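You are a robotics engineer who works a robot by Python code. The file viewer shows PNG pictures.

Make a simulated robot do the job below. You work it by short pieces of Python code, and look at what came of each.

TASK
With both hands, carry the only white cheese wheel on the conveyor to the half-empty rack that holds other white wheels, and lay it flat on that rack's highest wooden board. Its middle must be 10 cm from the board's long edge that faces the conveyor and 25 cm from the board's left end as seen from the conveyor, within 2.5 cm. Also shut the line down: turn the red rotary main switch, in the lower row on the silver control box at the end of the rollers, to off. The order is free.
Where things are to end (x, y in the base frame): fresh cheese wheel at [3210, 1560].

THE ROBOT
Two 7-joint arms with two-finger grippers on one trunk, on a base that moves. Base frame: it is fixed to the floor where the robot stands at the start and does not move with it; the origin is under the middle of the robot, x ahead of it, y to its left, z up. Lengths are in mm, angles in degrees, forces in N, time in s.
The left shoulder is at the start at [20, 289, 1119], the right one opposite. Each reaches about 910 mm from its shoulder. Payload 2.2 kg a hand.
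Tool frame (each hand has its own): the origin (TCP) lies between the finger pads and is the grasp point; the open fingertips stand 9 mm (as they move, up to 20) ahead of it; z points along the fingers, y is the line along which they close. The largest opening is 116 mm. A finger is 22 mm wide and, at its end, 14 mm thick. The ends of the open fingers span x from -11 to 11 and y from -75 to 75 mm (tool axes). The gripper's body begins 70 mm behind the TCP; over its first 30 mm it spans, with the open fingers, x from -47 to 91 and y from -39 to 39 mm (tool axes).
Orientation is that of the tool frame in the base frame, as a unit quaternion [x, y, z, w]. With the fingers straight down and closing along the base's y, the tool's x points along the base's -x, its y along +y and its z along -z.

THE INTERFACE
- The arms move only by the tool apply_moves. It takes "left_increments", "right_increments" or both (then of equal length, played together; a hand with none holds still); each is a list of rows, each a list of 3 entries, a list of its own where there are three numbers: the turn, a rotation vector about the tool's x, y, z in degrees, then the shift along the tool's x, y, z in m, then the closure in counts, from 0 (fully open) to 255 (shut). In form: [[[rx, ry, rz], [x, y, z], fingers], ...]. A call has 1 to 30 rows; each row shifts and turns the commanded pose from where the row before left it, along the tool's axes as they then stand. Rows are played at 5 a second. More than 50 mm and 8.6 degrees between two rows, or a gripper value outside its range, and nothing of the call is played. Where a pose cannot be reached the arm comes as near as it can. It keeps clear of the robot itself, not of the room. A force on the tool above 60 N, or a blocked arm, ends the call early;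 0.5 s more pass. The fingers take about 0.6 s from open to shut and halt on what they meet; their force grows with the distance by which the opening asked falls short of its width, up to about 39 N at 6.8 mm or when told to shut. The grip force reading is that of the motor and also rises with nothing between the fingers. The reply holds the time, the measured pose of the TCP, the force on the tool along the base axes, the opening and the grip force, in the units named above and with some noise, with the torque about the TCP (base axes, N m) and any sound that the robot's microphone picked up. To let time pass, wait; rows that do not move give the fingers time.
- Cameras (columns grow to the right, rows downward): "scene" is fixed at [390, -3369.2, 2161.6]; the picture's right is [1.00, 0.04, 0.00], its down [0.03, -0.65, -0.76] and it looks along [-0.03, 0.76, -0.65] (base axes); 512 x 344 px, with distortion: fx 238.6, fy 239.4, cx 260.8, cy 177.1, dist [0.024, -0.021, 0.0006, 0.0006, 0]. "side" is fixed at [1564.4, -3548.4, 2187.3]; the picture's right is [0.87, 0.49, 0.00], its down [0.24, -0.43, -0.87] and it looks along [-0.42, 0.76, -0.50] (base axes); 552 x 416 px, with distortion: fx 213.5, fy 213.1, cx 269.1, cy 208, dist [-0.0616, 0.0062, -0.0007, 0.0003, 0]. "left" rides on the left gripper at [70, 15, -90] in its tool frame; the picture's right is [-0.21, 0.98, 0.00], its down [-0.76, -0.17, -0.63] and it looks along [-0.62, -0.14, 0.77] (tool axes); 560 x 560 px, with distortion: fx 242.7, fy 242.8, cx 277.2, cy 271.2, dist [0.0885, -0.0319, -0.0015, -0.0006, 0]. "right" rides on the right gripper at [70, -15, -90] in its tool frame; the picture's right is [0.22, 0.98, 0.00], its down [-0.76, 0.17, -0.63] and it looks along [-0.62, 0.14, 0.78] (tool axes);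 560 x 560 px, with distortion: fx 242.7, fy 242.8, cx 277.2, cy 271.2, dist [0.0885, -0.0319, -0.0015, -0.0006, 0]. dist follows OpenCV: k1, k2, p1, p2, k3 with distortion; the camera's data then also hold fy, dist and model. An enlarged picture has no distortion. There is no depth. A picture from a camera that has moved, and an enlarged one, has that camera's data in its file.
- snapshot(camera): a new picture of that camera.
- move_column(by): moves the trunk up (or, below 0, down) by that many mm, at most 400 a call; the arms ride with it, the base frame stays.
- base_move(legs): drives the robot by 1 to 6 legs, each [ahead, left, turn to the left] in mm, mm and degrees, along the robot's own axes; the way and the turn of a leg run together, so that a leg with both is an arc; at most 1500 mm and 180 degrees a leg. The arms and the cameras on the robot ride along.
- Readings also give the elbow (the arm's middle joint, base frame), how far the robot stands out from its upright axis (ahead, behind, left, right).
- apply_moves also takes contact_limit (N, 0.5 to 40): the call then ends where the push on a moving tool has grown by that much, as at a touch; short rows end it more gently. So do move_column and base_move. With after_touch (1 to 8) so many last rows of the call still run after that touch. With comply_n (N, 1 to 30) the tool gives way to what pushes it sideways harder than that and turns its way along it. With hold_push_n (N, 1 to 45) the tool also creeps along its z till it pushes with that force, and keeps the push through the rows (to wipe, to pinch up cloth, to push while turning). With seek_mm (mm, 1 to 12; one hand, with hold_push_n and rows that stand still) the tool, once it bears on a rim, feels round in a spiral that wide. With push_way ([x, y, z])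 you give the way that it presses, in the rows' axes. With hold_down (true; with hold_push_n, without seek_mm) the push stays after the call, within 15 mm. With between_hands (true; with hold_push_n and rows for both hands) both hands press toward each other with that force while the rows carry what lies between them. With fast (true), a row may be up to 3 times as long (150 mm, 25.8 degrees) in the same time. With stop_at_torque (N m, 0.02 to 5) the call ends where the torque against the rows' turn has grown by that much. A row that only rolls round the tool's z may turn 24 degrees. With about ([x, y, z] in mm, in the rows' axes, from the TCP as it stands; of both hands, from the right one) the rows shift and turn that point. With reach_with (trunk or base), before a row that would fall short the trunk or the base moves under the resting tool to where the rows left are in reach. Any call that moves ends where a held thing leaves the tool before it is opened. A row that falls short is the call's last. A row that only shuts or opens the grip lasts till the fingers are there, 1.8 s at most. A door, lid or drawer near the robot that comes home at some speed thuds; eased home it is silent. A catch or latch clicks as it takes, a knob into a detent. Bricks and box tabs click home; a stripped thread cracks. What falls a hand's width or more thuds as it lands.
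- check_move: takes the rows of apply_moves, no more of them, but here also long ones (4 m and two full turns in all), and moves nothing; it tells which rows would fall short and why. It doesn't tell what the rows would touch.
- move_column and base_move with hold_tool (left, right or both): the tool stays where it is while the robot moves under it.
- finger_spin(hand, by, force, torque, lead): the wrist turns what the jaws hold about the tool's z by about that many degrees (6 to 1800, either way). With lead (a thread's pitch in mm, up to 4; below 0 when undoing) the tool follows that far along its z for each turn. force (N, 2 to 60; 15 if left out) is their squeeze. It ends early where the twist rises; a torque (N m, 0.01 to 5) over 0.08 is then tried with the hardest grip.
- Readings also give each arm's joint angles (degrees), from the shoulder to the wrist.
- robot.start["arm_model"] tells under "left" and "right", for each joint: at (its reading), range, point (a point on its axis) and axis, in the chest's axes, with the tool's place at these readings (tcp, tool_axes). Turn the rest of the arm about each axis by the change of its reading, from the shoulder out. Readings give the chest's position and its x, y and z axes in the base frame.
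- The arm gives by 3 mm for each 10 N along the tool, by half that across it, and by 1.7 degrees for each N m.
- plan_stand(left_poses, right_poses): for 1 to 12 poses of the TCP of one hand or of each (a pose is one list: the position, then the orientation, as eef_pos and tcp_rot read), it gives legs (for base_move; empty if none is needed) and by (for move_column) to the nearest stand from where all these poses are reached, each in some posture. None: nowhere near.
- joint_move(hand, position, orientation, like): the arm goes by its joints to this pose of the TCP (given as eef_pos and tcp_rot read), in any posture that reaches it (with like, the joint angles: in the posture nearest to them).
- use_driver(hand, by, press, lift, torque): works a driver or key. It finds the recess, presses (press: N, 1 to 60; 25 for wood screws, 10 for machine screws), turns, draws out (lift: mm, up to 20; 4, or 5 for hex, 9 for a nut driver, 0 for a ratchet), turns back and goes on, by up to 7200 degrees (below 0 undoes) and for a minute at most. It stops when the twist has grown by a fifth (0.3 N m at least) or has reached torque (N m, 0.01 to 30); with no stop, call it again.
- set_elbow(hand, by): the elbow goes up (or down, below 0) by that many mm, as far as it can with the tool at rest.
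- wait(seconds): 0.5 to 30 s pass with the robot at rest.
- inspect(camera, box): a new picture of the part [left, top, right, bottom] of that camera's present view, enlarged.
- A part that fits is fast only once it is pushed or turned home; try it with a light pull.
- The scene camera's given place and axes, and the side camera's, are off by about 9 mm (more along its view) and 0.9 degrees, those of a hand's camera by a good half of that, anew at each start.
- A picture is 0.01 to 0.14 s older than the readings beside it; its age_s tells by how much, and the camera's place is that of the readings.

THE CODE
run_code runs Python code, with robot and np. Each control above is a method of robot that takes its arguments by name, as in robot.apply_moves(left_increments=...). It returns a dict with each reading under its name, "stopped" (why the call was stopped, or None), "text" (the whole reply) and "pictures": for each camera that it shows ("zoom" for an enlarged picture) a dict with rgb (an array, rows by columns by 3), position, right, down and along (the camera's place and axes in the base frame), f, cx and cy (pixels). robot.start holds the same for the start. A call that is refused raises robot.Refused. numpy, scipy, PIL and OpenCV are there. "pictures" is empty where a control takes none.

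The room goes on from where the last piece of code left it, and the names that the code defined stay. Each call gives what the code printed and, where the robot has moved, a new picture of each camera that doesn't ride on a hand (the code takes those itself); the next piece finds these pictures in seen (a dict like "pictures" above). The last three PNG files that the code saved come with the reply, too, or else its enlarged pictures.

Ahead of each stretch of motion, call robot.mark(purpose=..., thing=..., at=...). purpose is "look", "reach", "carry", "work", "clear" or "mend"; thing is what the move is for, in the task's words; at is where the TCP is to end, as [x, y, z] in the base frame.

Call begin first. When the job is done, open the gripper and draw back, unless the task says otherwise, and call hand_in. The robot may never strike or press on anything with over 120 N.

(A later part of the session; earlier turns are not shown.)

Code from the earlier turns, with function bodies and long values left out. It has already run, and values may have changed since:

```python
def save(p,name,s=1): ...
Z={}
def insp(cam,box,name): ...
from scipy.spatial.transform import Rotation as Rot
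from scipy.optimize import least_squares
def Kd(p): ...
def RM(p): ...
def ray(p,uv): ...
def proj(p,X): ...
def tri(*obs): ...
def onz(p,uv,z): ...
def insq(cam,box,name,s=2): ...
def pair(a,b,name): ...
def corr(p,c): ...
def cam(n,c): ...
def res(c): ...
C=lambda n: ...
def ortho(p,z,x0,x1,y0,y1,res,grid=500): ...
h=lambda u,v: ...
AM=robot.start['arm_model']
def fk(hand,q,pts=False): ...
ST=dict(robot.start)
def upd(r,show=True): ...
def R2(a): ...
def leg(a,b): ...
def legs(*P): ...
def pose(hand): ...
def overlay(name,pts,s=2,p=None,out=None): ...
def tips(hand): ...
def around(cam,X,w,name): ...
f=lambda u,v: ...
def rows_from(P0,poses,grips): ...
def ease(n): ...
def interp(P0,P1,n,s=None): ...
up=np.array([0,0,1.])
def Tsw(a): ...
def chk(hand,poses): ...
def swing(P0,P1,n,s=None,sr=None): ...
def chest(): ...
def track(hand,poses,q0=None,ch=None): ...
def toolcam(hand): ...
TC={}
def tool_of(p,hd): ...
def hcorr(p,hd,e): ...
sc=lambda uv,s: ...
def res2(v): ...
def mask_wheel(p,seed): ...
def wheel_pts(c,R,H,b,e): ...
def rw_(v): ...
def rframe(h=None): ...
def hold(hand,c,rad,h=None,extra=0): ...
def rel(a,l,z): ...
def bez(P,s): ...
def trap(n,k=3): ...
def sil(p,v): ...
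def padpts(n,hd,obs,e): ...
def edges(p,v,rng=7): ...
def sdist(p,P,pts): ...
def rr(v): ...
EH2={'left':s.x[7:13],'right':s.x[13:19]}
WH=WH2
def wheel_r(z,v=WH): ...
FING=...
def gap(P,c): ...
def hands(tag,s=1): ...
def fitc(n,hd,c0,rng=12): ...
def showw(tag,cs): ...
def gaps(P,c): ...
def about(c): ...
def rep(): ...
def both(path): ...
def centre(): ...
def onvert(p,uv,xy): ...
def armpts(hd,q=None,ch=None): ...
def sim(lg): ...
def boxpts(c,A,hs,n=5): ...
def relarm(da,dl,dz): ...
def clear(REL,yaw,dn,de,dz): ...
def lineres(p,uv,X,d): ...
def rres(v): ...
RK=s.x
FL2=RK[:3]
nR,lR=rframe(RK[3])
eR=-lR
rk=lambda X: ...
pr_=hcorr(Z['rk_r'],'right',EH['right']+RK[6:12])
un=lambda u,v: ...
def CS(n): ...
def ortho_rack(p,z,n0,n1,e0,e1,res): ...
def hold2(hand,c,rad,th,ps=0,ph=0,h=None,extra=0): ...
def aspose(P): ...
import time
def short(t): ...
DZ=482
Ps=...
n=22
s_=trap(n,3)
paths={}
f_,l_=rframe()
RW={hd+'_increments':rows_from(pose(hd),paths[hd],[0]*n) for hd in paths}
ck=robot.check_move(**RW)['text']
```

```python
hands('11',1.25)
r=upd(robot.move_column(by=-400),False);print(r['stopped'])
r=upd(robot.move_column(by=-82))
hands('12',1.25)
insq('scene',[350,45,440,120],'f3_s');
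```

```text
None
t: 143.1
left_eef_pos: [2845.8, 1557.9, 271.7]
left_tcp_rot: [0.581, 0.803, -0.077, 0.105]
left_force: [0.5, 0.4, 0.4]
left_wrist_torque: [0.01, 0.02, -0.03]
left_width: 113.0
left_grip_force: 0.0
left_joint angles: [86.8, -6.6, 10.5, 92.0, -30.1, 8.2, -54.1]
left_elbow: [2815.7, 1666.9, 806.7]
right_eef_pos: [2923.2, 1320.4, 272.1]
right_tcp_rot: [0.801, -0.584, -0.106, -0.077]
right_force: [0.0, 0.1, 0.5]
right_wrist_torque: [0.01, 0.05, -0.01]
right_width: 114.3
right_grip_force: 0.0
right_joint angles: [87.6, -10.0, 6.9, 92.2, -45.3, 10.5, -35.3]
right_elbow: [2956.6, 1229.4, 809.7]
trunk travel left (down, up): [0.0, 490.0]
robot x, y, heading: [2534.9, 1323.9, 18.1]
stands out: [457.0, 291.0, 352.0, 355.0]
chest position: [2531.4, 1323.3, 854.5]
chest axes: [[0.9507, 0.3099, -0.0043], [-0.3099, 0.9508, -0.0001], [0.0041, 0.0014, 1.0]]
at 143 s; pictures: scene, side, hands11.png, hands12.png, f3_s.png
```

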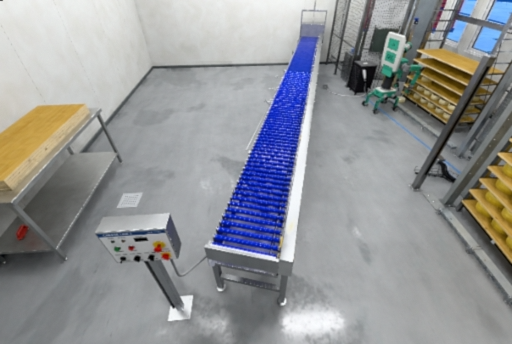

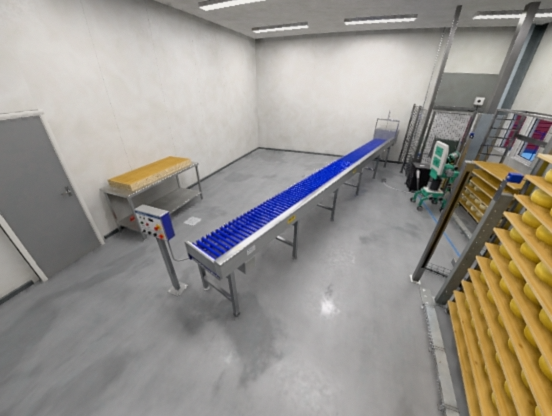

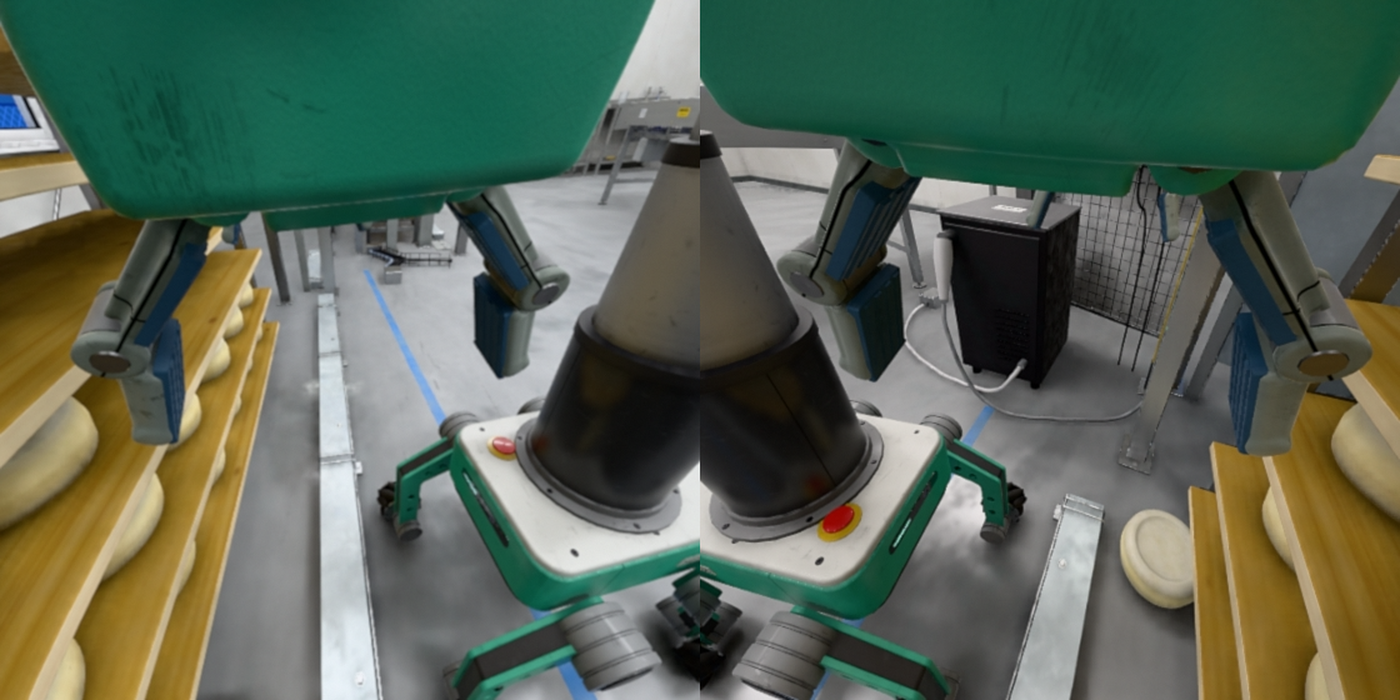

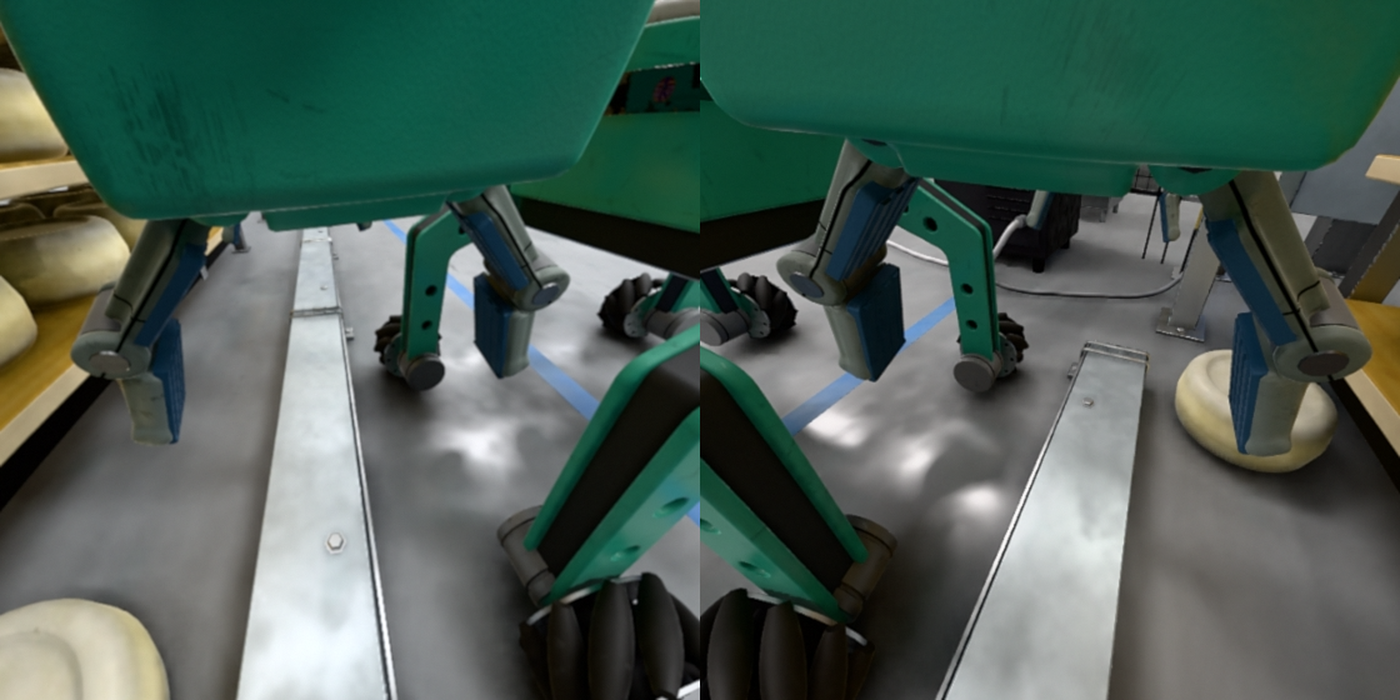

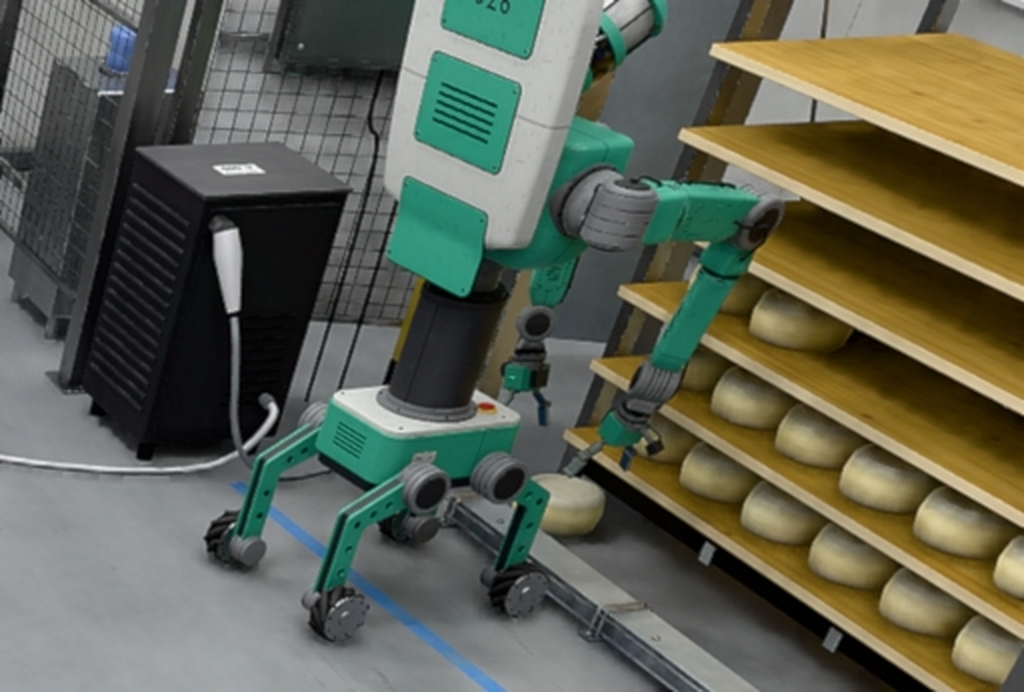

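```python
def tryfloor(a,th,z,rad=100,g=110,ps=0,ph=0,hds=('left','right')):
    Ps={hd:[hold2(hd,rel(max(a,330),0,z+90),rad+15,th,ps,ph),hold2(hd,rel(a,0,z+30),rad+10,th,ps,ph),hold2(hd,rel(a,0,z+10),rad+5,th,ps,ph),hold2(hd,rel(a,0,z),rad,th,ps,ph)] for hd in hds}
    cp,cR=chest();P=hold2('left',rel(a,0,z),rad,th,ps,ph);w=P[0]-208*P[1][:,2]
    print((a,th,z,rad,ps,ph),round(np.linalg.norm(w-(cp+cR@[16.2,288.5,1.1]))),short(robot.check_move(**{hd+'_increments':rows_from(pose(hd),Ps[hd],[g]*4) for hd in Ps})['text']))
for a in (280,300,315,330,345): tryfloor(a,15,46)
for a in (280,300,320): tryfloor(a,5,46)
for a in (300,320): tryfloor(a,24,46)
```

```text
(280, 15, 46, 100, 0, 0) 678 every row is in reach
(300, 15, 46, 100, 0, 0) 686 every row is in reach
(315, 15, 46, 100, 0, 0) 693 every row is in reach
(330, 15, 46, 100, 0, 0) 699 every row is in reach
(345, 15, 46, 100, 0, 0) 706 left : row 4 (row 4: the arm is stretched; short by 6.0 mm and 0.0 degrees | right : row 4 (row 4: the arm is stretched; short by 6.0 mm and 0.0 degrees
(280, 5, 46, 100, 0, 0) 681 left : row 3, 4 (row 3: joint 7 at its end (1 is at the shoulder); short by 6.0 mm and 0.0 degrees | right : row 4 (row 4: joint 7 at its end (1 is at the shoulder); short by 13.0 mm and 0.0 degrees
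(300, 5, 46, 100, 0, 0) 689 left : row 2, 3, 4 (row 2: joint 7 at its end (1 is at the shoulder); short by 7.0 mm and 0.0 degrees | right : row 2, 3, 4 (row 2: joint 7 at its end (1 is at the shoulder); short by 8.0 mm and 0.0 degrees
(320, 5, 46, 100, 0, 0) 697 every row is in reach
(300, 24, 46, 100, 0, 0) 691 every row is in reach
(320, 24, 46, 100, 0, 0) 699 every row is in reach
at 143 s; pictures: scene, side
```

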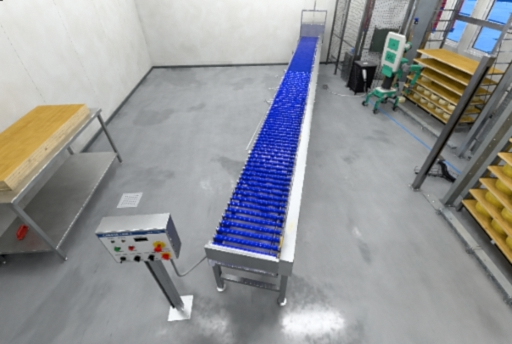

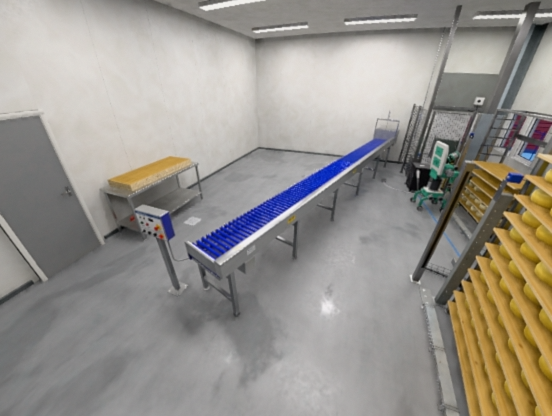

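```python
insq('right',[40,170,280,330],'gap_r');insq('right',[120,240,270,340],'gap2_r')
for nme in('gap_r','gap2_r'): save({'rgb':np.asarray(Z[nme]['rgb'])[::-1,::-1]},nme+'.png',2)
im=np.asarray(Z['right11']['rgb'])[::-1,::-1][320:500,190:410];save({'rgb':im},'crop.png',5)
```

```text
at 143 s; pictures: gap_r.png, gap2_r.png, crop.png
```

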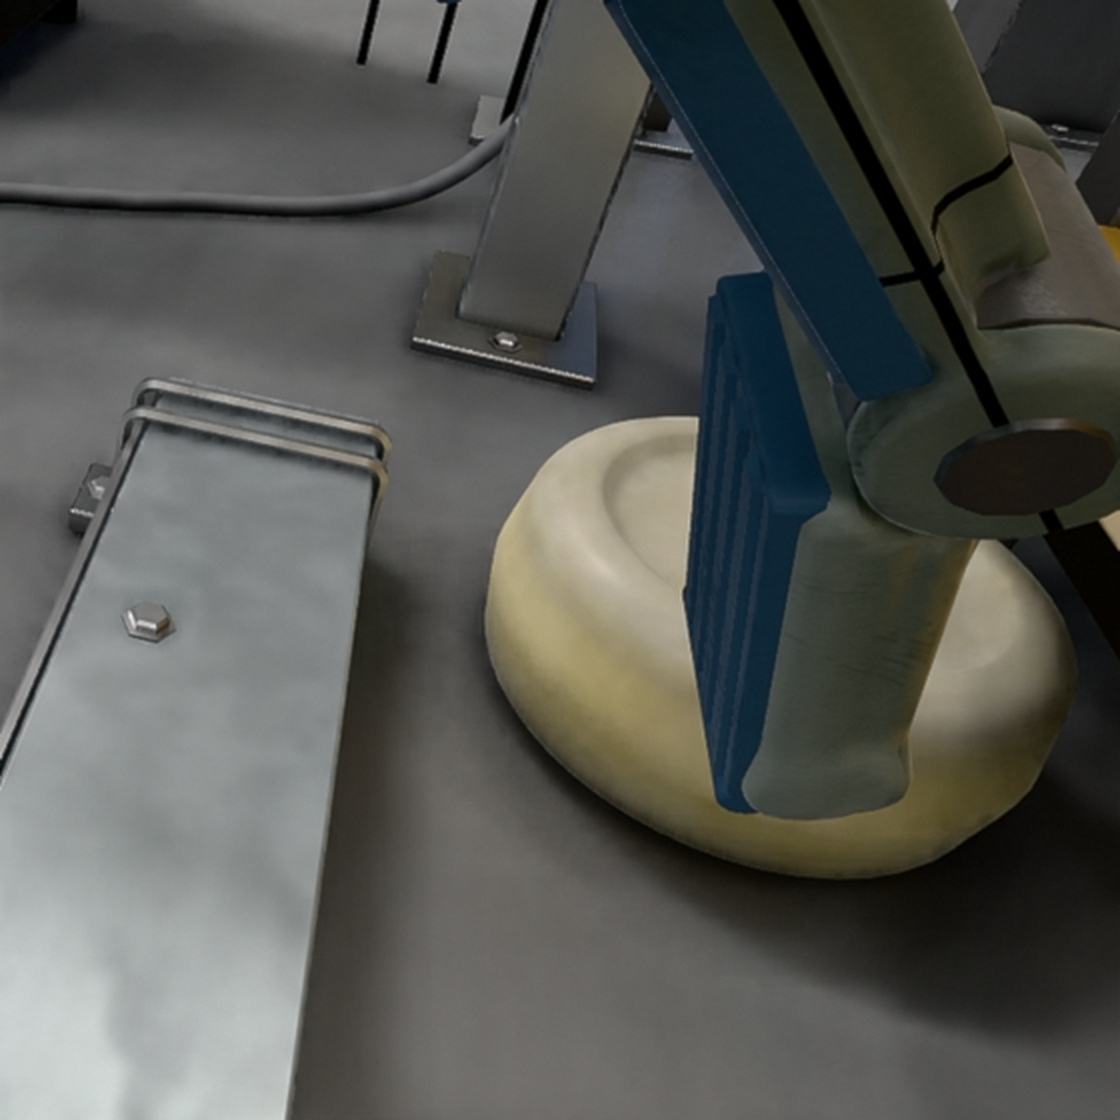

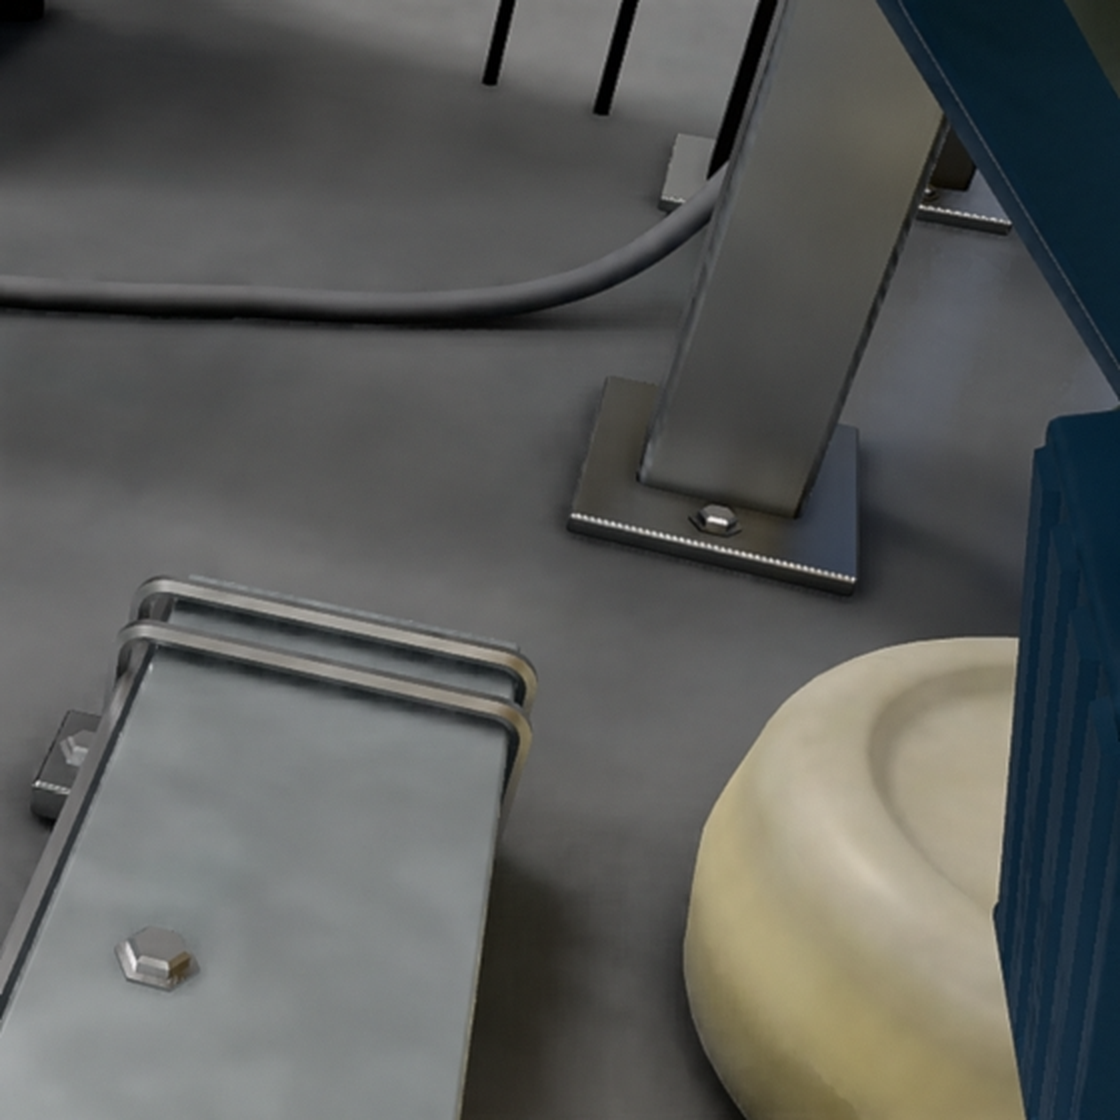

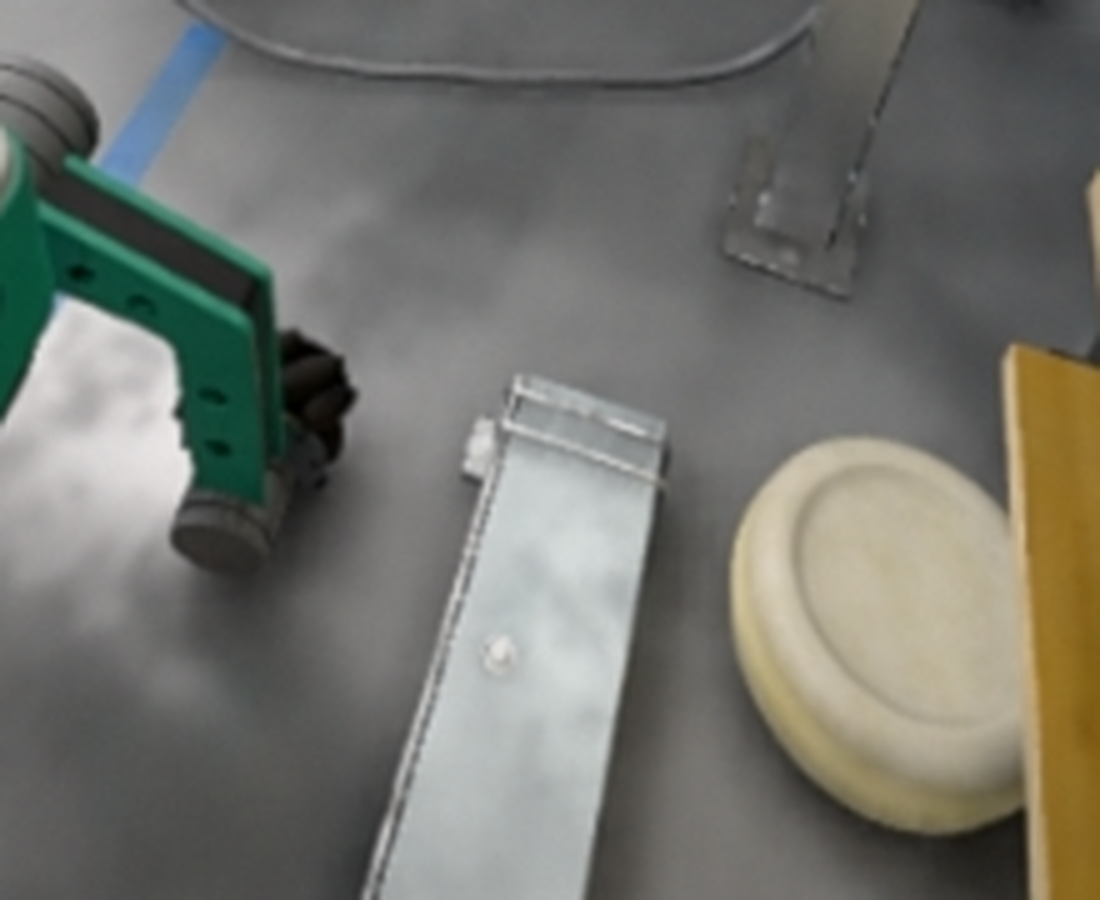

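```python
EH={'right':EH2['right']+RK[6:12],'left':EH2['left']+RK[12:18]*.7}
H=lambda n,hd:hcorr(Z[n],hd,EH[hd])
fl=lambda uv,s=2:559-sc(uv,s)
cr=lambda uv:559-(sc(uv,5)+[190,320])
g2,r11,g1=H('gap2_r','right'),H('right11','right'),H('gap_r','right')
for nme,a,b,c in(('rail NE',(519,644),(667,421),(950,252)),('rail NW',(190,576),(527,376),(1039,262)),('bolt',(158,945),(500,652),(1039,56)),('plate SW',(569,515),(724,251),(926,391)),('plate SE',(857,579),(850,297),(848,378)),('post SW',(640,481),(757,221),(907,419)),('post SE',(798,518),(832,247),(862,412))):
    X,e=tri((g2,fl(a)),(r11,cr(b)),(pr_,sc(c,2)));print(nme,rk(X),e)
print('plate bottom',rk(onz(g2,fl((569,531)),0)),rk(onz(g2,fl((853,596)),0)))
def fitw(obs,c0,z=38.8):
    f=lambda c:np.concatenate([sdist(p,wheel_pts([c[0],c[1],z],*WH[3:]),np.array(pts))/p['f']*np.linalg.norm(p['position']-[c[0],c[1],z]) for p,pts in obs])
    s=least_squares(f,np.array(c0[:2],float));return np.r_[s.x,z],s.fun.round(1)
RKW=lambda n_,e_,z=0:np.r_[FL2[:2],z]+n_*nR+e_*eR
o1=(g1,[fl(u) for u in((660,416),(570,440),(500,535),(485,620),(520,722),(600,792),(760,869),(850,879),(935,858),(1040,767),(1077,670),(1040,583))])
o2=(r11,[cr(u) for u in((860,437),(780,468),(731,580),(765,710),(850,810),(940,835),(1010,816),(960,475))])
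o3=(H('left12','left'),[un(*u) for u in((5,608),(60,599),(100,601),(138,620),(160,658),(168,695))])
for o in([o1],[o2],[o3],[o1,o2,o3]):
    c,e=fitw(o,RKW(-45,117));print(rk(c),e)
cF=c
def rb(X): f_,l_=rframe();d=X-np.r_[ST['robot x, y, heading'][:2],0];return np.array([d@f_,d@l_,d[2]])
r12=H('right12','right')
for nme,a,b in(('knee in',(984,228),(248,320)),('knee out',(990,226),(271,270)),('hub',(973,373),(219,546)),('tyre front',(1028,343),(357,393))):
    X,e=tri((r12,un(*a)),(r11,cr(b)));print(nme,rb(X),e)
print('board corner',rk(onz(r11,cr((1015,346)),170.5)))
```

```text
rail NE [-174.18   50.93   57.51] [0.7, 0.8, 1.4]
rail NW [-267.81   52.62   57.43] [2.0, 1.8, 3.3]
bolt [-239.6   212.89   64.54] [0.1, 1.3, 1.3]
plate SW [-155.8  -128.14    6.13] [0.6, 3.3, 2.7]
plate SE [ -57.68 -123.65    5.57] [0.5, 0.7, 1.0]
post SW [-133.1  -166.99    5.54] [1.2, 1.7, 2.9]
post SE [ -74.39 -166.37    3.08] [0.2, 2.0, 2.0]
plate bottom [-154.83 -126.97    0.  ] [ -57.03 -120.81    0.  ]
[-28.53 107.84  38.8 ] [ 1.   0.2 -0.1 -0.6  0.9 -0.9  0.6  0.3  0.  -0.1 -0.1  0. ]
[-27.39 108.76  38.8 ] [ 1.   1.3  0.8 -3.1  1.3 -0.3  0.8 -2. ]
[-95.4  259.19  38.8 ] [ 65.6  -5.3 -49.  -48.6   1.6  50.1]
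[-38.9  112.85  38.8 ] [   1.5   -4.3  -10.6  -12.1   -9.6   -9.2   -3.4    0.4    5.8   10.9   13.3   10.6    1.6   -8.5  -13.9  -16.7   -6.6    2.    10.9    6.2  -23.7  -70.1
 -110.5 -162.4 -135.2  -98.3]
knee in [240.08 132.15 251.99] [3.4, 3.4]
knee out [238.01 163.79 247.22] [0.4, 0.4]
hub [219.25 108.83  59.79] [0.2, 0.2]
tyre front [271.61 216.9   53.26] [0.2, 0.2]
board corner [  5.61   1.51 170.5 ]
at 143 s; pictures: none, as the robot has not moved
```

```python
cF=RKW(-28,108,38.8)
def fingers(w):
    dl=np.radians(29*(113-w)/76.4);pts=[]
    prof=[(y+d*.95,z-d*.31) for y,z in zip(np.linspace(62.5,50.5,20),np.linspace(10,-28,20)) for d in(0,6,13)]
    prof+=[(56+9*np.cos(a),-36+9*np.sin(a)) for a in np.linspace(0,6.28,10)]+[(y+d,z) for y,z in zip(np.linspace(44,16,8),np.linspace(-38,-70,8)) for d in(0,16)]
    prof=np.array(prof)-[22,-70];y=22+prof[:,0]*np.cos(dl)-prof[:,1]*np.sin(dl);z=-70+prof[:,0]*np.sin(dl)+prof[:,1]*np.cos(dl)
    return [np.array([[x,sy*a,b] for x in(-11,0,11) for a,b in zip(y,z)]) for sy in(-1,1)]
def handcloud(hd,w):
    c,M=TC[hd];an=np.linspace(0,2*np.pi,24)
    return np.vstack(fingers(w)+[boxpts(np.array([0,0,-100.]),np.eye(3),np.array([28,39,30.])),boxpts(np.array([-37,0,-105.]),np.eye(3),np.array([10,21,25.])),boxpts(c-12*M[2],M,np.array([15,15,15.])),
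      np.array([[34*np.cos(a),34*np.sin(a),z] for a in an for z in np.arange(-175,-129,8)]),np.array([[0,0,-208]+54*np.array([np.cos(a)*np.cos(b),np.sin(a)*np.cos(b),np.sin(b)]) for a in an for b in(-.8,-.4,0,.4,.8)]),np.array([[x,0,-135] for x in range(30,90,8)])])
OBS={'board%d'%k:([0,0,953-160.5*k],[545,1500,973-160.5*k]) for k in range(6)}
OBS.update(rail=([-278,50,0],[-168,1870,64]),post=([-136,-228,0],[-74,-165,2500]),plate=([-157,-258,0],[-56,-124,6]),upright=([40,-45,0],[90,-3,2000]),floor=([-3000,-3000,-10],[3000,3000,0]),beam=([45,0,60],[90,1500,151]))
def rkP(P): P=np.atleast_2d(P);return np.stack([(P-FL2)@nR,(P-FL2)@eR,P[:,2]],1)
def obsd(P,skip=('floor',)):
    Q=rkP(P);return sorted((round(float(np.linalg.norm(np.maximum(0,np.maximum(np.array(lo)-Q,Q-np.array(hi))),axis=1).min())),n) for n,(lo,hi) in OBS.items() if n not in skip)[:2]
def Tpush(az,lean,fwd=0):
    a=np.radians(az);back=np.sin(a)*nR+np.cos(a)*eR;x=-back;z=-up;T=np.stack([x,np.cross(z,x),z],1)
    return Rot.from_rotvec(nR*np.radians(fwd)).as_matrix()@Rot.from_rotvec(eR*np.radians(lean)).as_matrix()@T
def fgap(P,c,w):
    o=[]
    for F in fingers(w):
        Q=P[0]+F@P[1].T-c;g_=np.hypot(Q[:,0],Q[:,1])-wheel_r(Q[:,2]);i=g_.argmin();o.append((g_[i],Q[i]))
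    return o
def pushpose(c,az,lean,w,zt=48,fwd=0,off=0):
    T=Tpush(az,lean,fwd);a=np.radians(az);x0=c+98*(np.sin(a)*nR+np.cos(a)*eR)
    s=least_squares(lambda v:[g_-off for g_,_ in fgap((np.r_[v,zt],T),c,w)],x0[:2],diff_step=1e-4);return np.r_[s.x,zt],T
WP=66
plan=[(-28,108,28,16,28),(-54,59,28,17,26),(-86,0,32,24,22),(-103,-21,46,38,20),(-124,-36,64,56,18),(-146,-41,80,72,16),(-166,-42,85,80,14),(-220,-47,83,83,10),(-280,-58,78,80,6),(-340,-72,80,82,2),(-400,-80,86,88,0)]
for n_,e_,dr,az,ln in plan:
    c=RKW(n_,e_,38.8);P=pushpose(c,az,ln,WP);cl=P[0]+handcloud('right',WP)@P[1].T
    print((n_,e_),'dir',dr,'tcp',rk(P[0]).round(),'contacts',[(round(np.degrees(np.arctan2(q@nR,q@eR))),round(q[2]+38.8)) for _,q in fgap(P,c,WP)],obsd(cl),'low',cl[:,2].min().round())
```

```text
(-28, 108) dir 28 tcp [ -2. 200.  48.] contacts [(-6, 34), (35, 71)] [(0, 'beam'), (4, 'board5')] low 8.0
(-54, 59) dir 28 tcp [-26. 151.  48.] contacts [(-5, 35), (36, 70)] [(19, 'beam'), (23, 'board5')] low 9.0
(-86, 0) dir 32 tcp [-47.  87.  48.] contacts [(1, 40), (44, 71)] [(35, 'board5'), (41, 'beam')] low 12.0
(-103, -21) dir 46 tcp [-42.  54.  48.] contacts [(14, 48), (60, 70)] [(27, 'board5'), (41, 'beam')] low 15.0
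(-124, -36) dir 64 tcp [-43.  18.  48.] contacts [(31, 71), (78, 70)] [(22, 'board5'), (42, 'upright')] low 19.0
(-146, -41) dir 80 tcp [-53. -11.  48.] contacts [(47, 68), (95, 69)] [(32, 'board5'), (64, 'upright')] low 23.0
(-166, -42) dir 85 tcp [-71. -25.  48.] contacts [(56, 70), (103, 73)] [(49, 'board5'), (54, 'plate')] low 25.0
(-220, -47) dir 83 tcp [-125.  -35.   48.] contacts [(59, 54), (106, 55)] [(41, 'rail'), (45, 'plate')] low 27.0
(-280, -58) dir 78 tcp [-186.  -41.   48.] contacts [(57, 47), (103, 48)] [(39, 'rail'), (45, 'plate')] low 28.0
(-340, -72) dir 80 tcp [-245.  -59.   48.] contacts [(59, 41), (105, 42)] [(56, 'rail'), (76, 'plate')] low 29.0
(-400, -80) dir 86 tcp [-304.  -77.   48.] contacts [(65, 38), (111, 38)] [(76, 'rail'), (136, 'post')] low 29.0
at 143 s; pictures: none, as the robot has not moved
```

```python
def nz(p,uv):
    o,v=ray(p,uv);return np.array([(o-FL2)@nR,o[2]]),np.array([v@nR,v[2]])
for a in(nz(r12,un(1400,492)),nz(H('left12','left'),un(0,512)),nz(g1,fl((1119,660)))):
    for b in(nz(CS('f2_s'),sc((1023,570),2)),nz(CS('f2_s'),sc((800,424),2))):
        t=np.linalg.solve(np.stack([a[1],-b[1]],1),b[0]-a[0]);print('beam lower edge',a[0]+t[0]*a[1])
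del OBS['beam']
for w in(50,66,80):
  HC=handcloud('right',w)
  for az in(2,8,14):
    for ln in(18,24):
        c=RKW(-28,108,38.8);P=pushpose(c,az,ln,w,zt=48);cl=P[0]+HC@P[1].T
        print(w,az,ln,'contacts',[(round(np.degrees(np.arctan2(q@nR,q@eR))),round(q[2]+38.8)) for _,q in fgap(P,c,w)],obsd(cl)[0],'low',cl[:,2].min().round(),'nmax',rkP(cl)[:,0].max().round())
```

```text
beam lower edge [-282.66  275.06]
beam lower edge [-286.22  272.09]
beam lower edge [43.83 91.04]
beam lower edge [64.09 74.13]
beam lower edge [57.87 83.13]
beam lower edge [71.38 70.02]
50 2 18 contacts [(-14, 27), (19, 46)] (18, 'board5') low 16.0 nmax 17.0
50 2 24 contacts [(-13, 25), (18, 49)] (28, 'board5') low 13.0 nmax 17.0
50 8 18 contacts [(-8, 30), (25, 49)] (5, 'board5') low 16.0 nmax 29.0
50 8 24 contacts [(-8, 30), (24, 52)] (15, 'board5') low 12.0 nmax 29.0
50 14 18 contacts [(-3, 34), (31, 51)] (0, 'board5') low 15.0 nmax 40.0
50 14 24 contacts [(-3, 33), (30, 58)] (3, 'board5') low 12.0 nmax 40.0
66 2 18 contacts [(-20, 27), (24, 51)] (18, 'board5') low 15.0 nmax 25.0
66 2 24 contacts [(-19, 24), (23, 55)] (28, 'board5') low 11.0 nmax 24.0
66 8 18 contacts [(-14, 31), (30, 55)] (6, 'board5') low 15.0 nmax 36.0
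66 8 24 contacts [(-14, 29), (28, 60)] (15, 'board5') low 11.0 nmax 36.0
66 14 18 contacts [(-9, 35), (36, 56)] (0, 'board5') low 15.0 nmax 47.0
66 14 24 contacts [(-8, 33), (33, 69)] (3, 'board5') low 11.0 nmax 47.0
80 2 18 contacts [(-25, 28), (28, 57)] (18, 'board5') low 15.0 nmax 32.0
80 2 24 contacts [(-24, 24), (24, 69)] (28, 'board5') low 10.0 nmax 31.0
80 8 18 contacts [(-19, 32), (34, 60)] (6, 'board5') low 15.0 nmax 43.0
80 8 24 contacts [(-19, 30), (31, 70)] (15, 'board5') low 10.0 nmax 42.0
80 14 18 contacts [(-13, 36), (38, 69)] (0, 'board5') low 15.0 nmax 53.0
80 14 24 contacts [(-13, 34), (37, 71)] (3, 'board5') low 10.0 nmax 53.0
at 143 s; pictures: none, as the robot has not moved
```

```python
OBS['beam']=([48,0,75],[95,1500,151])
HC=handcloud('right',WP);GP=int(round((114-WP)/.455))
plan=[(-28,108,5,22),(-39,75,10,22),(-54,43,17,21),(-73,14,25,19),(-96,-12,36,17),(-123,-32,53,15),(-146,-40,70,12),(-166,-43,80,9),(-220,-48,82,7),(-280,-60,79,4),(-340,-74,81,2),(-400,-80,88,0)]
PP=[pushpose(RKW(n_,e_,38.8),az,ln,WP,zt=52 if ln>16 else 49) for n_,e_,az,ln in plan]
for pl,P in zip(plan,PP):
    cl=P[0]+HC@P[1].T;print(pl,rk(P[0]).round(),[(round(np.degrees(np.arctan2(q@nR,q@eR))),round(q[2]+38.8)) for _,q in fgap(P,RKW(pl[0],pl[1],38.8),WP)],obsd(cl),cl[:,2].min().round())
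def mapto(P,stand):
    cur=ST['robot x, y, heading'];R=Rot.from_euler('z',cur[2]-stand[2],degrees=True).as_matrix()
    return R@(P[0]-np.r_[stand[:2],0])+np.r_[cur[:2],0],R@P[1]
def mapback(X,stand):
    cur=ST['robot x, y, heading'];R=Rot.from_euler('z',stand[2]-cur[2],degrees=True).as_matrix();return R@(X-np.r_[cur[:2],0])+np.r_[stand[:2],0]
standP=np.r_[RKW(-545,300)[:2],RK[3]+90]
hov=(RKW(-110,240,135),PP[0][1]);mid=(RKW(-230,40,200),Tpush(-30,15))
A=pose('right');m_,h_=mapto(mid,standP),mapto(hov,standP)
ps=swing(A,m_,7,s=np.arange(1,8)/7)+swing(m_,h_,5,s=np.arange(1,6)/5)+[mapto(P,standP) for P in PP]
print(robot.check_move(right_increments=rows_from(A,ps,[GP]*len(ps)))['text'])
Q=track('right',ps);cp,cR=chest()
for q in Q: print(q.round(),'elbow',rk(mapback(cp+cR@fk('right',q,True)[2][3],standP)).round())
```

```text
(-28, 108, 5, 22) [-24. 204.  52.] [(-16, 27), (26, 56)] [(18, 'board5'), (26, 'beam')] 16.0
(-39, 75, 10, 22) [-26. 169.  52.] [(-12, 30), (31, 59)] [(18, 'board5'), (27, 'beam')] 16.0
(-54, 43, 17, 21) [-29. 135.  52.] [(-5, 35), (37, 69)] [(17, 'board5'), (30, 'beam')] 17.0
(-73, 14, 25, 19) [-34. 101.  52.] [(2, 40), (46, 69)] [(17, 'board5'), (36, 'beam')] 19.0
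(-96, -12, 36, 17) [-40.  65.  52.] [(13, 46), (58, 69)] [(20, 'board5'), (45, 'beam')] 21.0
(-123, -32, 53, 15) [-46.  25.  49.] [(29, 52), (76, 69)] [(21, 'board5'), (44, 'upright')] 21.0
(-146, -40, 70, 12) [-56.  -7.  49.] [(46, 53), (93, 60)] [(27, 'board5'), (62, 'board4')] 25.0
(-166, -43, 80, 9) [-72. -26.  49.] [(57, 51), (103, 53)] [(43, 'board5'), (53, 'plate')] 28.0
(-220, -48, 82, 7) [-126.  -35.   49.] [(59, 49), (105, 51)] [(41, 'rail'), (46, 'plate')] 28.0
(-280, -60, 79, 4) [-186.  -42.   49.] [(56, 44), (102, 45)] [(39, 'rail'), (45, 'plate')] 29.0
(-340, -74, 81, 2) [-246.  -59.   49.] [(58, 42), (104, 43)] [(56, 'rail'), (76, 'plate')] 30.0
(-400, -80, 88, 0) [-304.  -77.   49.] [(65, 39), (111, 39)] [(76, 'rail'), (136, 'post')] 30.0
right hand would fall short: row 19, 20, 21, 22, 23, 24 (row 19: joint 7 at its end (1 is at the shoulder); short by 24.0 mm and 12.0 degrees; another posture of the arm reaches the last pose; with reach_with the robot looks for a place from which the rows are in reach)
[ 87. -15.   0.  93. -45.  13. -39.   0.] elbow [-352.  -61.  803.]
[ 85. -21.  -7.  95. -44.  17. -43.   0.] elbow [-382.  -50.  793.]
[ 82. -23. -12.  96. -38.  17. -54.   4.] elbow [-393.  -43.  779.]
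[ 80. -23. -14.  96. -28.  17. -71.  10.] elbow [-392.  -40.  765.]
[ 77. -23. -17.  96. -19.  17. -88.  14.] elbow [-390.  -35.  748.]
[  73.  -23.  -20.   96.   -9.   17. -104.   18.] elbow [-389.  -29.  730.]
[  70.  -23.  -23.   95.    0.   16. -120.   21.] elbow [-388.  -21.  710.]
[  65.  -23.  -24.   97.    5.   22. -132.    8.] elbow [-387.   -8.  686.]
[  59.  -23.  -27.   97.    8.   26. -139.    2.] elbow [-386.    9.  657.]
[  53.  -23.  -30.   96.    9.   30. -143.    1.] elbow [-384.   33.  627.]
[  45.  -23.  -35.   94.   10.   33. -147.    0.] elbow [-382.   63.  596.]
[  37.  -22.  -40.   91.   12.   35. -152.    0.] elbow [-377.   98.  568.]
[  30.   -5.  -41.   61.    4.   21. -152.    0.] elbow [-268.  126.  528.]
[  32.   -5.  -42.   59.   -0.   17. -153.    0.] elbow [-267.  113.  535.]
[  35.   -3.  -40.   56.   -8.   14. -155.    0.] elbow [-258.   98.  543.]
[  38.   -1.  -36.   53.  -19.   12. -158.    0.] elbow [-244.   82.  554.]
[  41.    3.  -28.   49.  -34.    7. -163.    0.] elbow [-224.   69.  565.]
[  43.   14.   -2.   40.  -69.   -4. -172.    0.] elbow [-170.   68.  577.]
[  38.   25.   44.   34.  -90.  -18. -172.  202.] elbow [-124.   97.  574.]
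[  35.   25.   60.   30.  -90.  -22. -172.  326.] elbow [-127.  106.  566.]
[  38.   22.   51.   34.  -90.  -22. -172.  286.] elbow [-144.   87.  572.]
[  40.   18.   49.   36.  -90.  -22. -172.  243.] elbow [-167.   75.  572.]
[  39.   13.   54.   32.  -90.  -25. -172.  268.] elbow [-201.   76.  563.]
[  36.    6.   64.   22.  -90.  -29. -172.  346.] elbow [-249.   85.  552.]
at 143 s; pictures: scene, side
```

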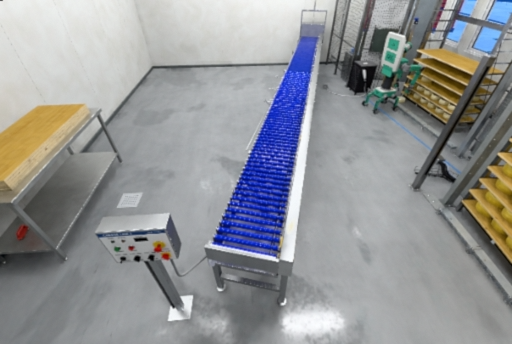

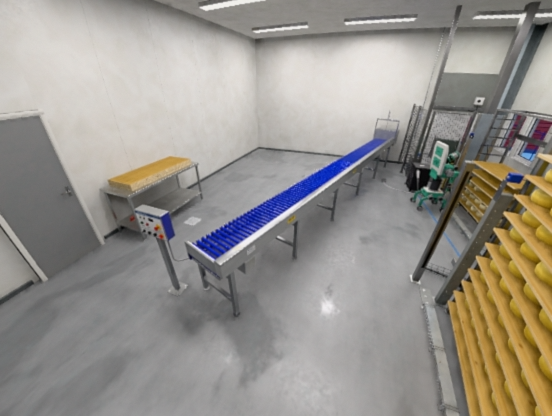

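```python
def mkplan(leans,azs=None):
    return [pushpose(RKW(p_[0],p_[1],38.8),p_[2] if azs is None else azs[i],ln,WP,zt=52 if i<5 else 49) for i,(p_,ln) in enumerate(zip(plan,leans))]
for nme,leans in dict(a=[22,22,22,21,20,20,19,18,14,9,4,0],b=[22,22,21,20,19,18,17,15,12,8,3,0],c=[22,22,22,22,22,22,22,20,17,12,7,2]).items():
  PPx=mkplan(leans)
  for mm in((RKW(-230,40,200),Tpush(-30,15)),(RKW(-170,60,200),Tpush(-60,22))):
    m_=mapto(mm,standP)
    ps=swing(A,m_,7,s=np.arange(1,8)/7)+swing(m_,h_,8,s=np.arange(1,9)/8)+[mapto(P,standP) for P in PPx]
    print(nme,short(robot.check_move(right_increments=rows_from(A,ps,[GP]*len(ps)))['text']))
    Q=track('right',ps)
    for q in Q[[14,15,20,22,24,26]]: print('    ',q.round(),'elbow',rk(mapback(cp+cR@fk('right',q,True)[2][3],standP)).round())
```

```text
a right : row 22, 23, 24, 25, 26, 27 (row 22: joint 7 at its end (1 is at the shoulder); short by 18.0 mm and 9.0 degrees
     [  38.  -22.  -40.   91.   13.   35. -152.    0.] elbow [-377.   97.  568.]
     [  30.   -5.  -41.   61.    4.   21. -152.    0.] elbow [-268.  126.  528.]
     [  42.    7.  -17.   40.  -53.   -5. -172.    0.] elbow [-203.   70.  567.]
     [  38.   19.   37.   28.  -90.  -23. -172.  218.] elbow [-158.   91.  564.]
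     [  42.   14.   38.   36.  -90.  -23. -172.  189.] elbow [-188.   66.  574.]
     [  36.    6.   64.   22.  -90.  -29. -172.  346.] elbow [-249.   85.  552.]
a right : row 22, 23, 24, 25, 26, 27 (row 22: joint 7 at its end (1 is at the shoulder); short by 18.0 mm and 9.0 degrees
     [  37.  -23.  -41.   91.   12.   35. -150.    1.] elbow [-380.  101.  567.]
     [  30.   -5.  -42.   61.    4.   21. -150.    0.] elbow [-270.  128.  527.]
     [  42.    7.  -17.   40.  -53.   -5. -172.    0.] elbow [-203.   70.  567.]
     [  38.   19.   37.   28.  -90.  -23. -172.  218.] elbow [-158.   91.  564.]
     [  42.   14.   38.   36.  -90.  -23. -172.  189.] elbow [-188.   66.  574.]
     [  36.    6.   64.   22.  -90.  -29. -172.  346.] elbow [-249.   85.  552.]
b right : row 22, 23, 24, 25, 26, 27 (row 22: joint 7 at its end (1 is at the shoulder); short by 22.0 mm and 12.0 degrees
     [  38.  -22.  -40.   91.   13.   35. -152.    0.] elbow [-377.   97.  568.]
     [  30.   -5.  -41.   61.    4.   21. -152.    0.] elbow [-268.  126.  528.]
     [  43.    9.  -11.   40.  -59.   -4. -172.    0.] elbow [-192.   68.  571.]
     [  38.   21.   43.   29.  -90.  -22. -172.  245.] elbow [-147.   93.  567.]
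     [  42.   15.   39.   36.  -90.  -22. -172.  198.] elbow [-184.   67.  574.]
     [  36.    6.   64.   22.  -90.  -29. -172.  346.] elbow [-249.   85.  552.]
b right : row 22, 23, 24, 25, 26, 27 (row 22: joint 7 at its end (1 is at the shoulder); short by 21.0 mm and 11.0 degrees
     [  37.  -23.  -41.   91.   12.   35. -150.    1.] elbow [-380.  101.  567.]
     [  30.   -5.  -42.   61.    4.   21. -150.    0.] elbow [-270.  128.  527.]
     [  43.    9.  -11.   40.  -59.   -4. -172.    0.] elbow [-192.   68.  571.]
     [  38.   21.   43.   29.  -90.  -22. -172.  245.] elbow [-147.   93.  567.]
     [  42.   15.   39.   36.  -90.  -22. -172.  198.] elbow [-184.   67.  574.]
     [  36.    6.   64.   22.  -90.  -29. -172.  346.] elbow [-249.   85.  552.]
c right : row 22, 23, 24, 25, 26, 27 (row 22: joint 7 at its end (1 is at the shoulder); short by 17.0 mm and 9.0 degrees
     [  38.  -22.  -40.   91.   13.   35. -152.    0.] elbow [-377.   97.  568.]
     [  30.   -5.  -41.   61.    4.   21. -152.    0.] elbow [-268.  126.  528.]
     [  41.    5.  -21.   39.  -49.   -6. -172.    0.] elbow [-213.   73.  563.]
     [  38.   17.   35.   27.  -90.  -24. -172.  207.] elbow [-166.   92.  561.]
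     [  42.   12.   33.   35.  -90.  -24. -172.  167.] elbow [-200.   64.  572.]
     [  36.    4.   61.   21.  -90.  -30. -172.  330.] elbow [-257.   85.  552.]
c right : row 22, 23, 24, 25, 26, 27 (row 22: joint 7 at its end (1 is at the shoulder); short by 17.0 mm and 8.0 degrees
     [  37.  -23.  -41.   91.   12.   35. -150.    1.] elbow [-380.  101.  567.]
     [  30.   -5.  -42.   61.    4.   21. -150.    0.] elbow [-270.  128.  527.]
     [  41.    5.  -21.   39.  -49.   -6. -172.    0.] elbow [-213.   73.  563.]
     [  38.   17.   35.   27.  -90.  -24. -172.  207.] elbow [-166.   92.  561.]
     [  42.   12.   33.   35.  -90.  -24. -172.  167.] elbow [-200.   64.  572.]
     [  36.    4.   61.   21.  -90.  -30. -172.  330.] elbow [-257.   85.  552.]
at 143 s; pictures: scene, side
```

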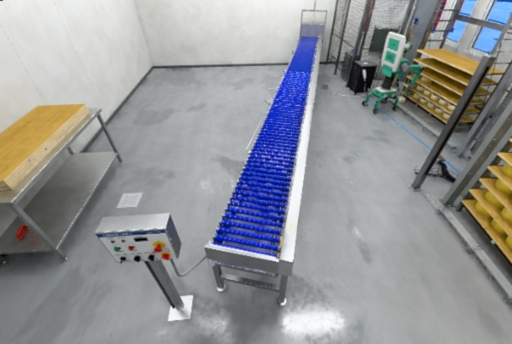

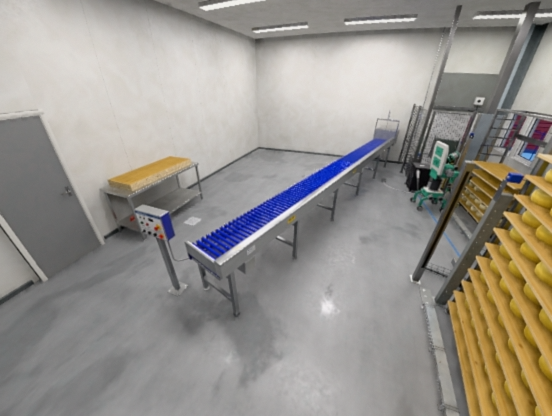

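```python
def ik(hd,P,q0,fix=None,ch=None):
    cp,cR=ch or chest();Xc=cR.T@(P[0]-cp);Tc=cR.T@P[1];rg=np.array(AM[hd]['range']);q0=np.clip(np.array(q0,float),rg[:,0]+.1,rg[:,1]-.1)
    def f(q):
        x,t=fk(hd,q);r=np.r_[Xc-x,300*Rot.from_matrix(Tc@t.T).as_rotvec(),(q-q0)*1e-3]
        return np.r_[r,(q[fix]-q0[fix])] if fix is not None else r
    s=least_squares(f,q0,bounds=(rg[:,0],rg[:,1]));return s.x,np.linalg.norm(s.fun[:6])
PPx=mkplan([22,22,21,20,18,17,15,13,11,7,3,0])
hov=(RKW(-95,235,115),PPx[0][1]);h_=mapto(hov,standP)
for j3 in(0,15,30):
    q,e=ik('right',h_,[40,20,j3,80,140,-35,20],fix=2);print(j3,q.round(),round(e,2),'elbow',rk(mapback(cp+cR@fk('right',q,True)[2][3],standP)).round())
    ps=interp(h_,mapto(PPx[0],standP),4)+[mapto(P,standP) for P in PPx[1:]]
    for q_ in track('right',ps,q0=q)[[3,6,8,9,10,12,14]]: print('    ',q_.round(),'elbow',rk(mapback(cp+cR@fk('right',q_,True)[2][3],standP)).round())
```

```text
0 [ 36. -20. -47.  84. 164. -27.  56.] 46.43 elbow [-358.   98.  560.]
     [  7. -15. -91.  61. 162. -25.  99.   0.] elbow [-321.  241.  499.]
     [ 16. -12. -93.  53. 141. -26.  98.   0.] elbow [-302.  187.  507.]
     [  19.   -6. -102.   40.  130.  -30.   89.    0.] elbow [-264.  161.  513.]
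     [  21.   -2. -107.   32.  127.  -32.   80.    0.] elbow [-242.  147.  519.]
     [  23.   -1. -110.   27.  127.  -33.   74.    0.] elbow [-233.  136.  524.]
     [  23.  -12. -109.   35.  128.  -37.   75.    0.] elbow [-305.  136.  527.]
     [  29.  -10. -115.   13.  118.  -34.   88.    0.] elbow [-291.  102.  543.]
15 [ 40. -16. -41.  83. 164. -28.  48.] 52.73 elbow [-335.   79.  566.]
     [  8. -15. -90.  61. 162. -25.  99.   0.] elbow [-321.  240.  499.]
     [ 16. -12. -92.  53. 141. -26.  98.   0.] elbow [-302.  186.  508.]
     [  20.   -6. -102.   40.  129.  -30.   89.    0.] elbow [-265.  160.  513.]
     [  21.   -2. -107.   32.  127.  -32.   80.    0.] elbow [-242.  146.  519.]
     [  23.   -1. -109.   27.  126.  -33.   74.    0.] elbow [-233.  136.  524.]
     [  23.  -12. -109.   35.  127.  -36.   75.    0.] elbow [-305.  135.  527.]
     [  29.  -10. -115.   13.  118.  -34.   88.    0.] elbow [-291.  102.  543.]
30 [ 43. -11. -35.  83. 164. -28.  40.] 59.54 elbow [-306.   61.  573.]
     [  8. -15. -90.  61. 162. -25.  98.   0.] elbow [-321.  239.  499.]
     [ 16. -12. -92.  53. 141. -26.  97.   0.] elbow [-302.  185.  508.]
     [  20.   -6. -101.   40.  129.  -30.   89.    0.] elbow [-265.  159.  514.]
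     [  22.   -2. -106.   32.  127.  -32.   80.    0.] elbow [-242.  145.  519.]
     [  23.   -1. -109.   27.  126.  -33.   74.    0.] elbow [-233.  135.  524.]
     [  24.  -12. -108.   35.  127.  -36.   74.    0.] elbow [-305.  134.  528.]
     [  29.  -10. -114.   14.  117.  -34.   87.    0.] elbow [-291.  102.  543.]
at 143 s; pictures: none, as the robot has not moved
```

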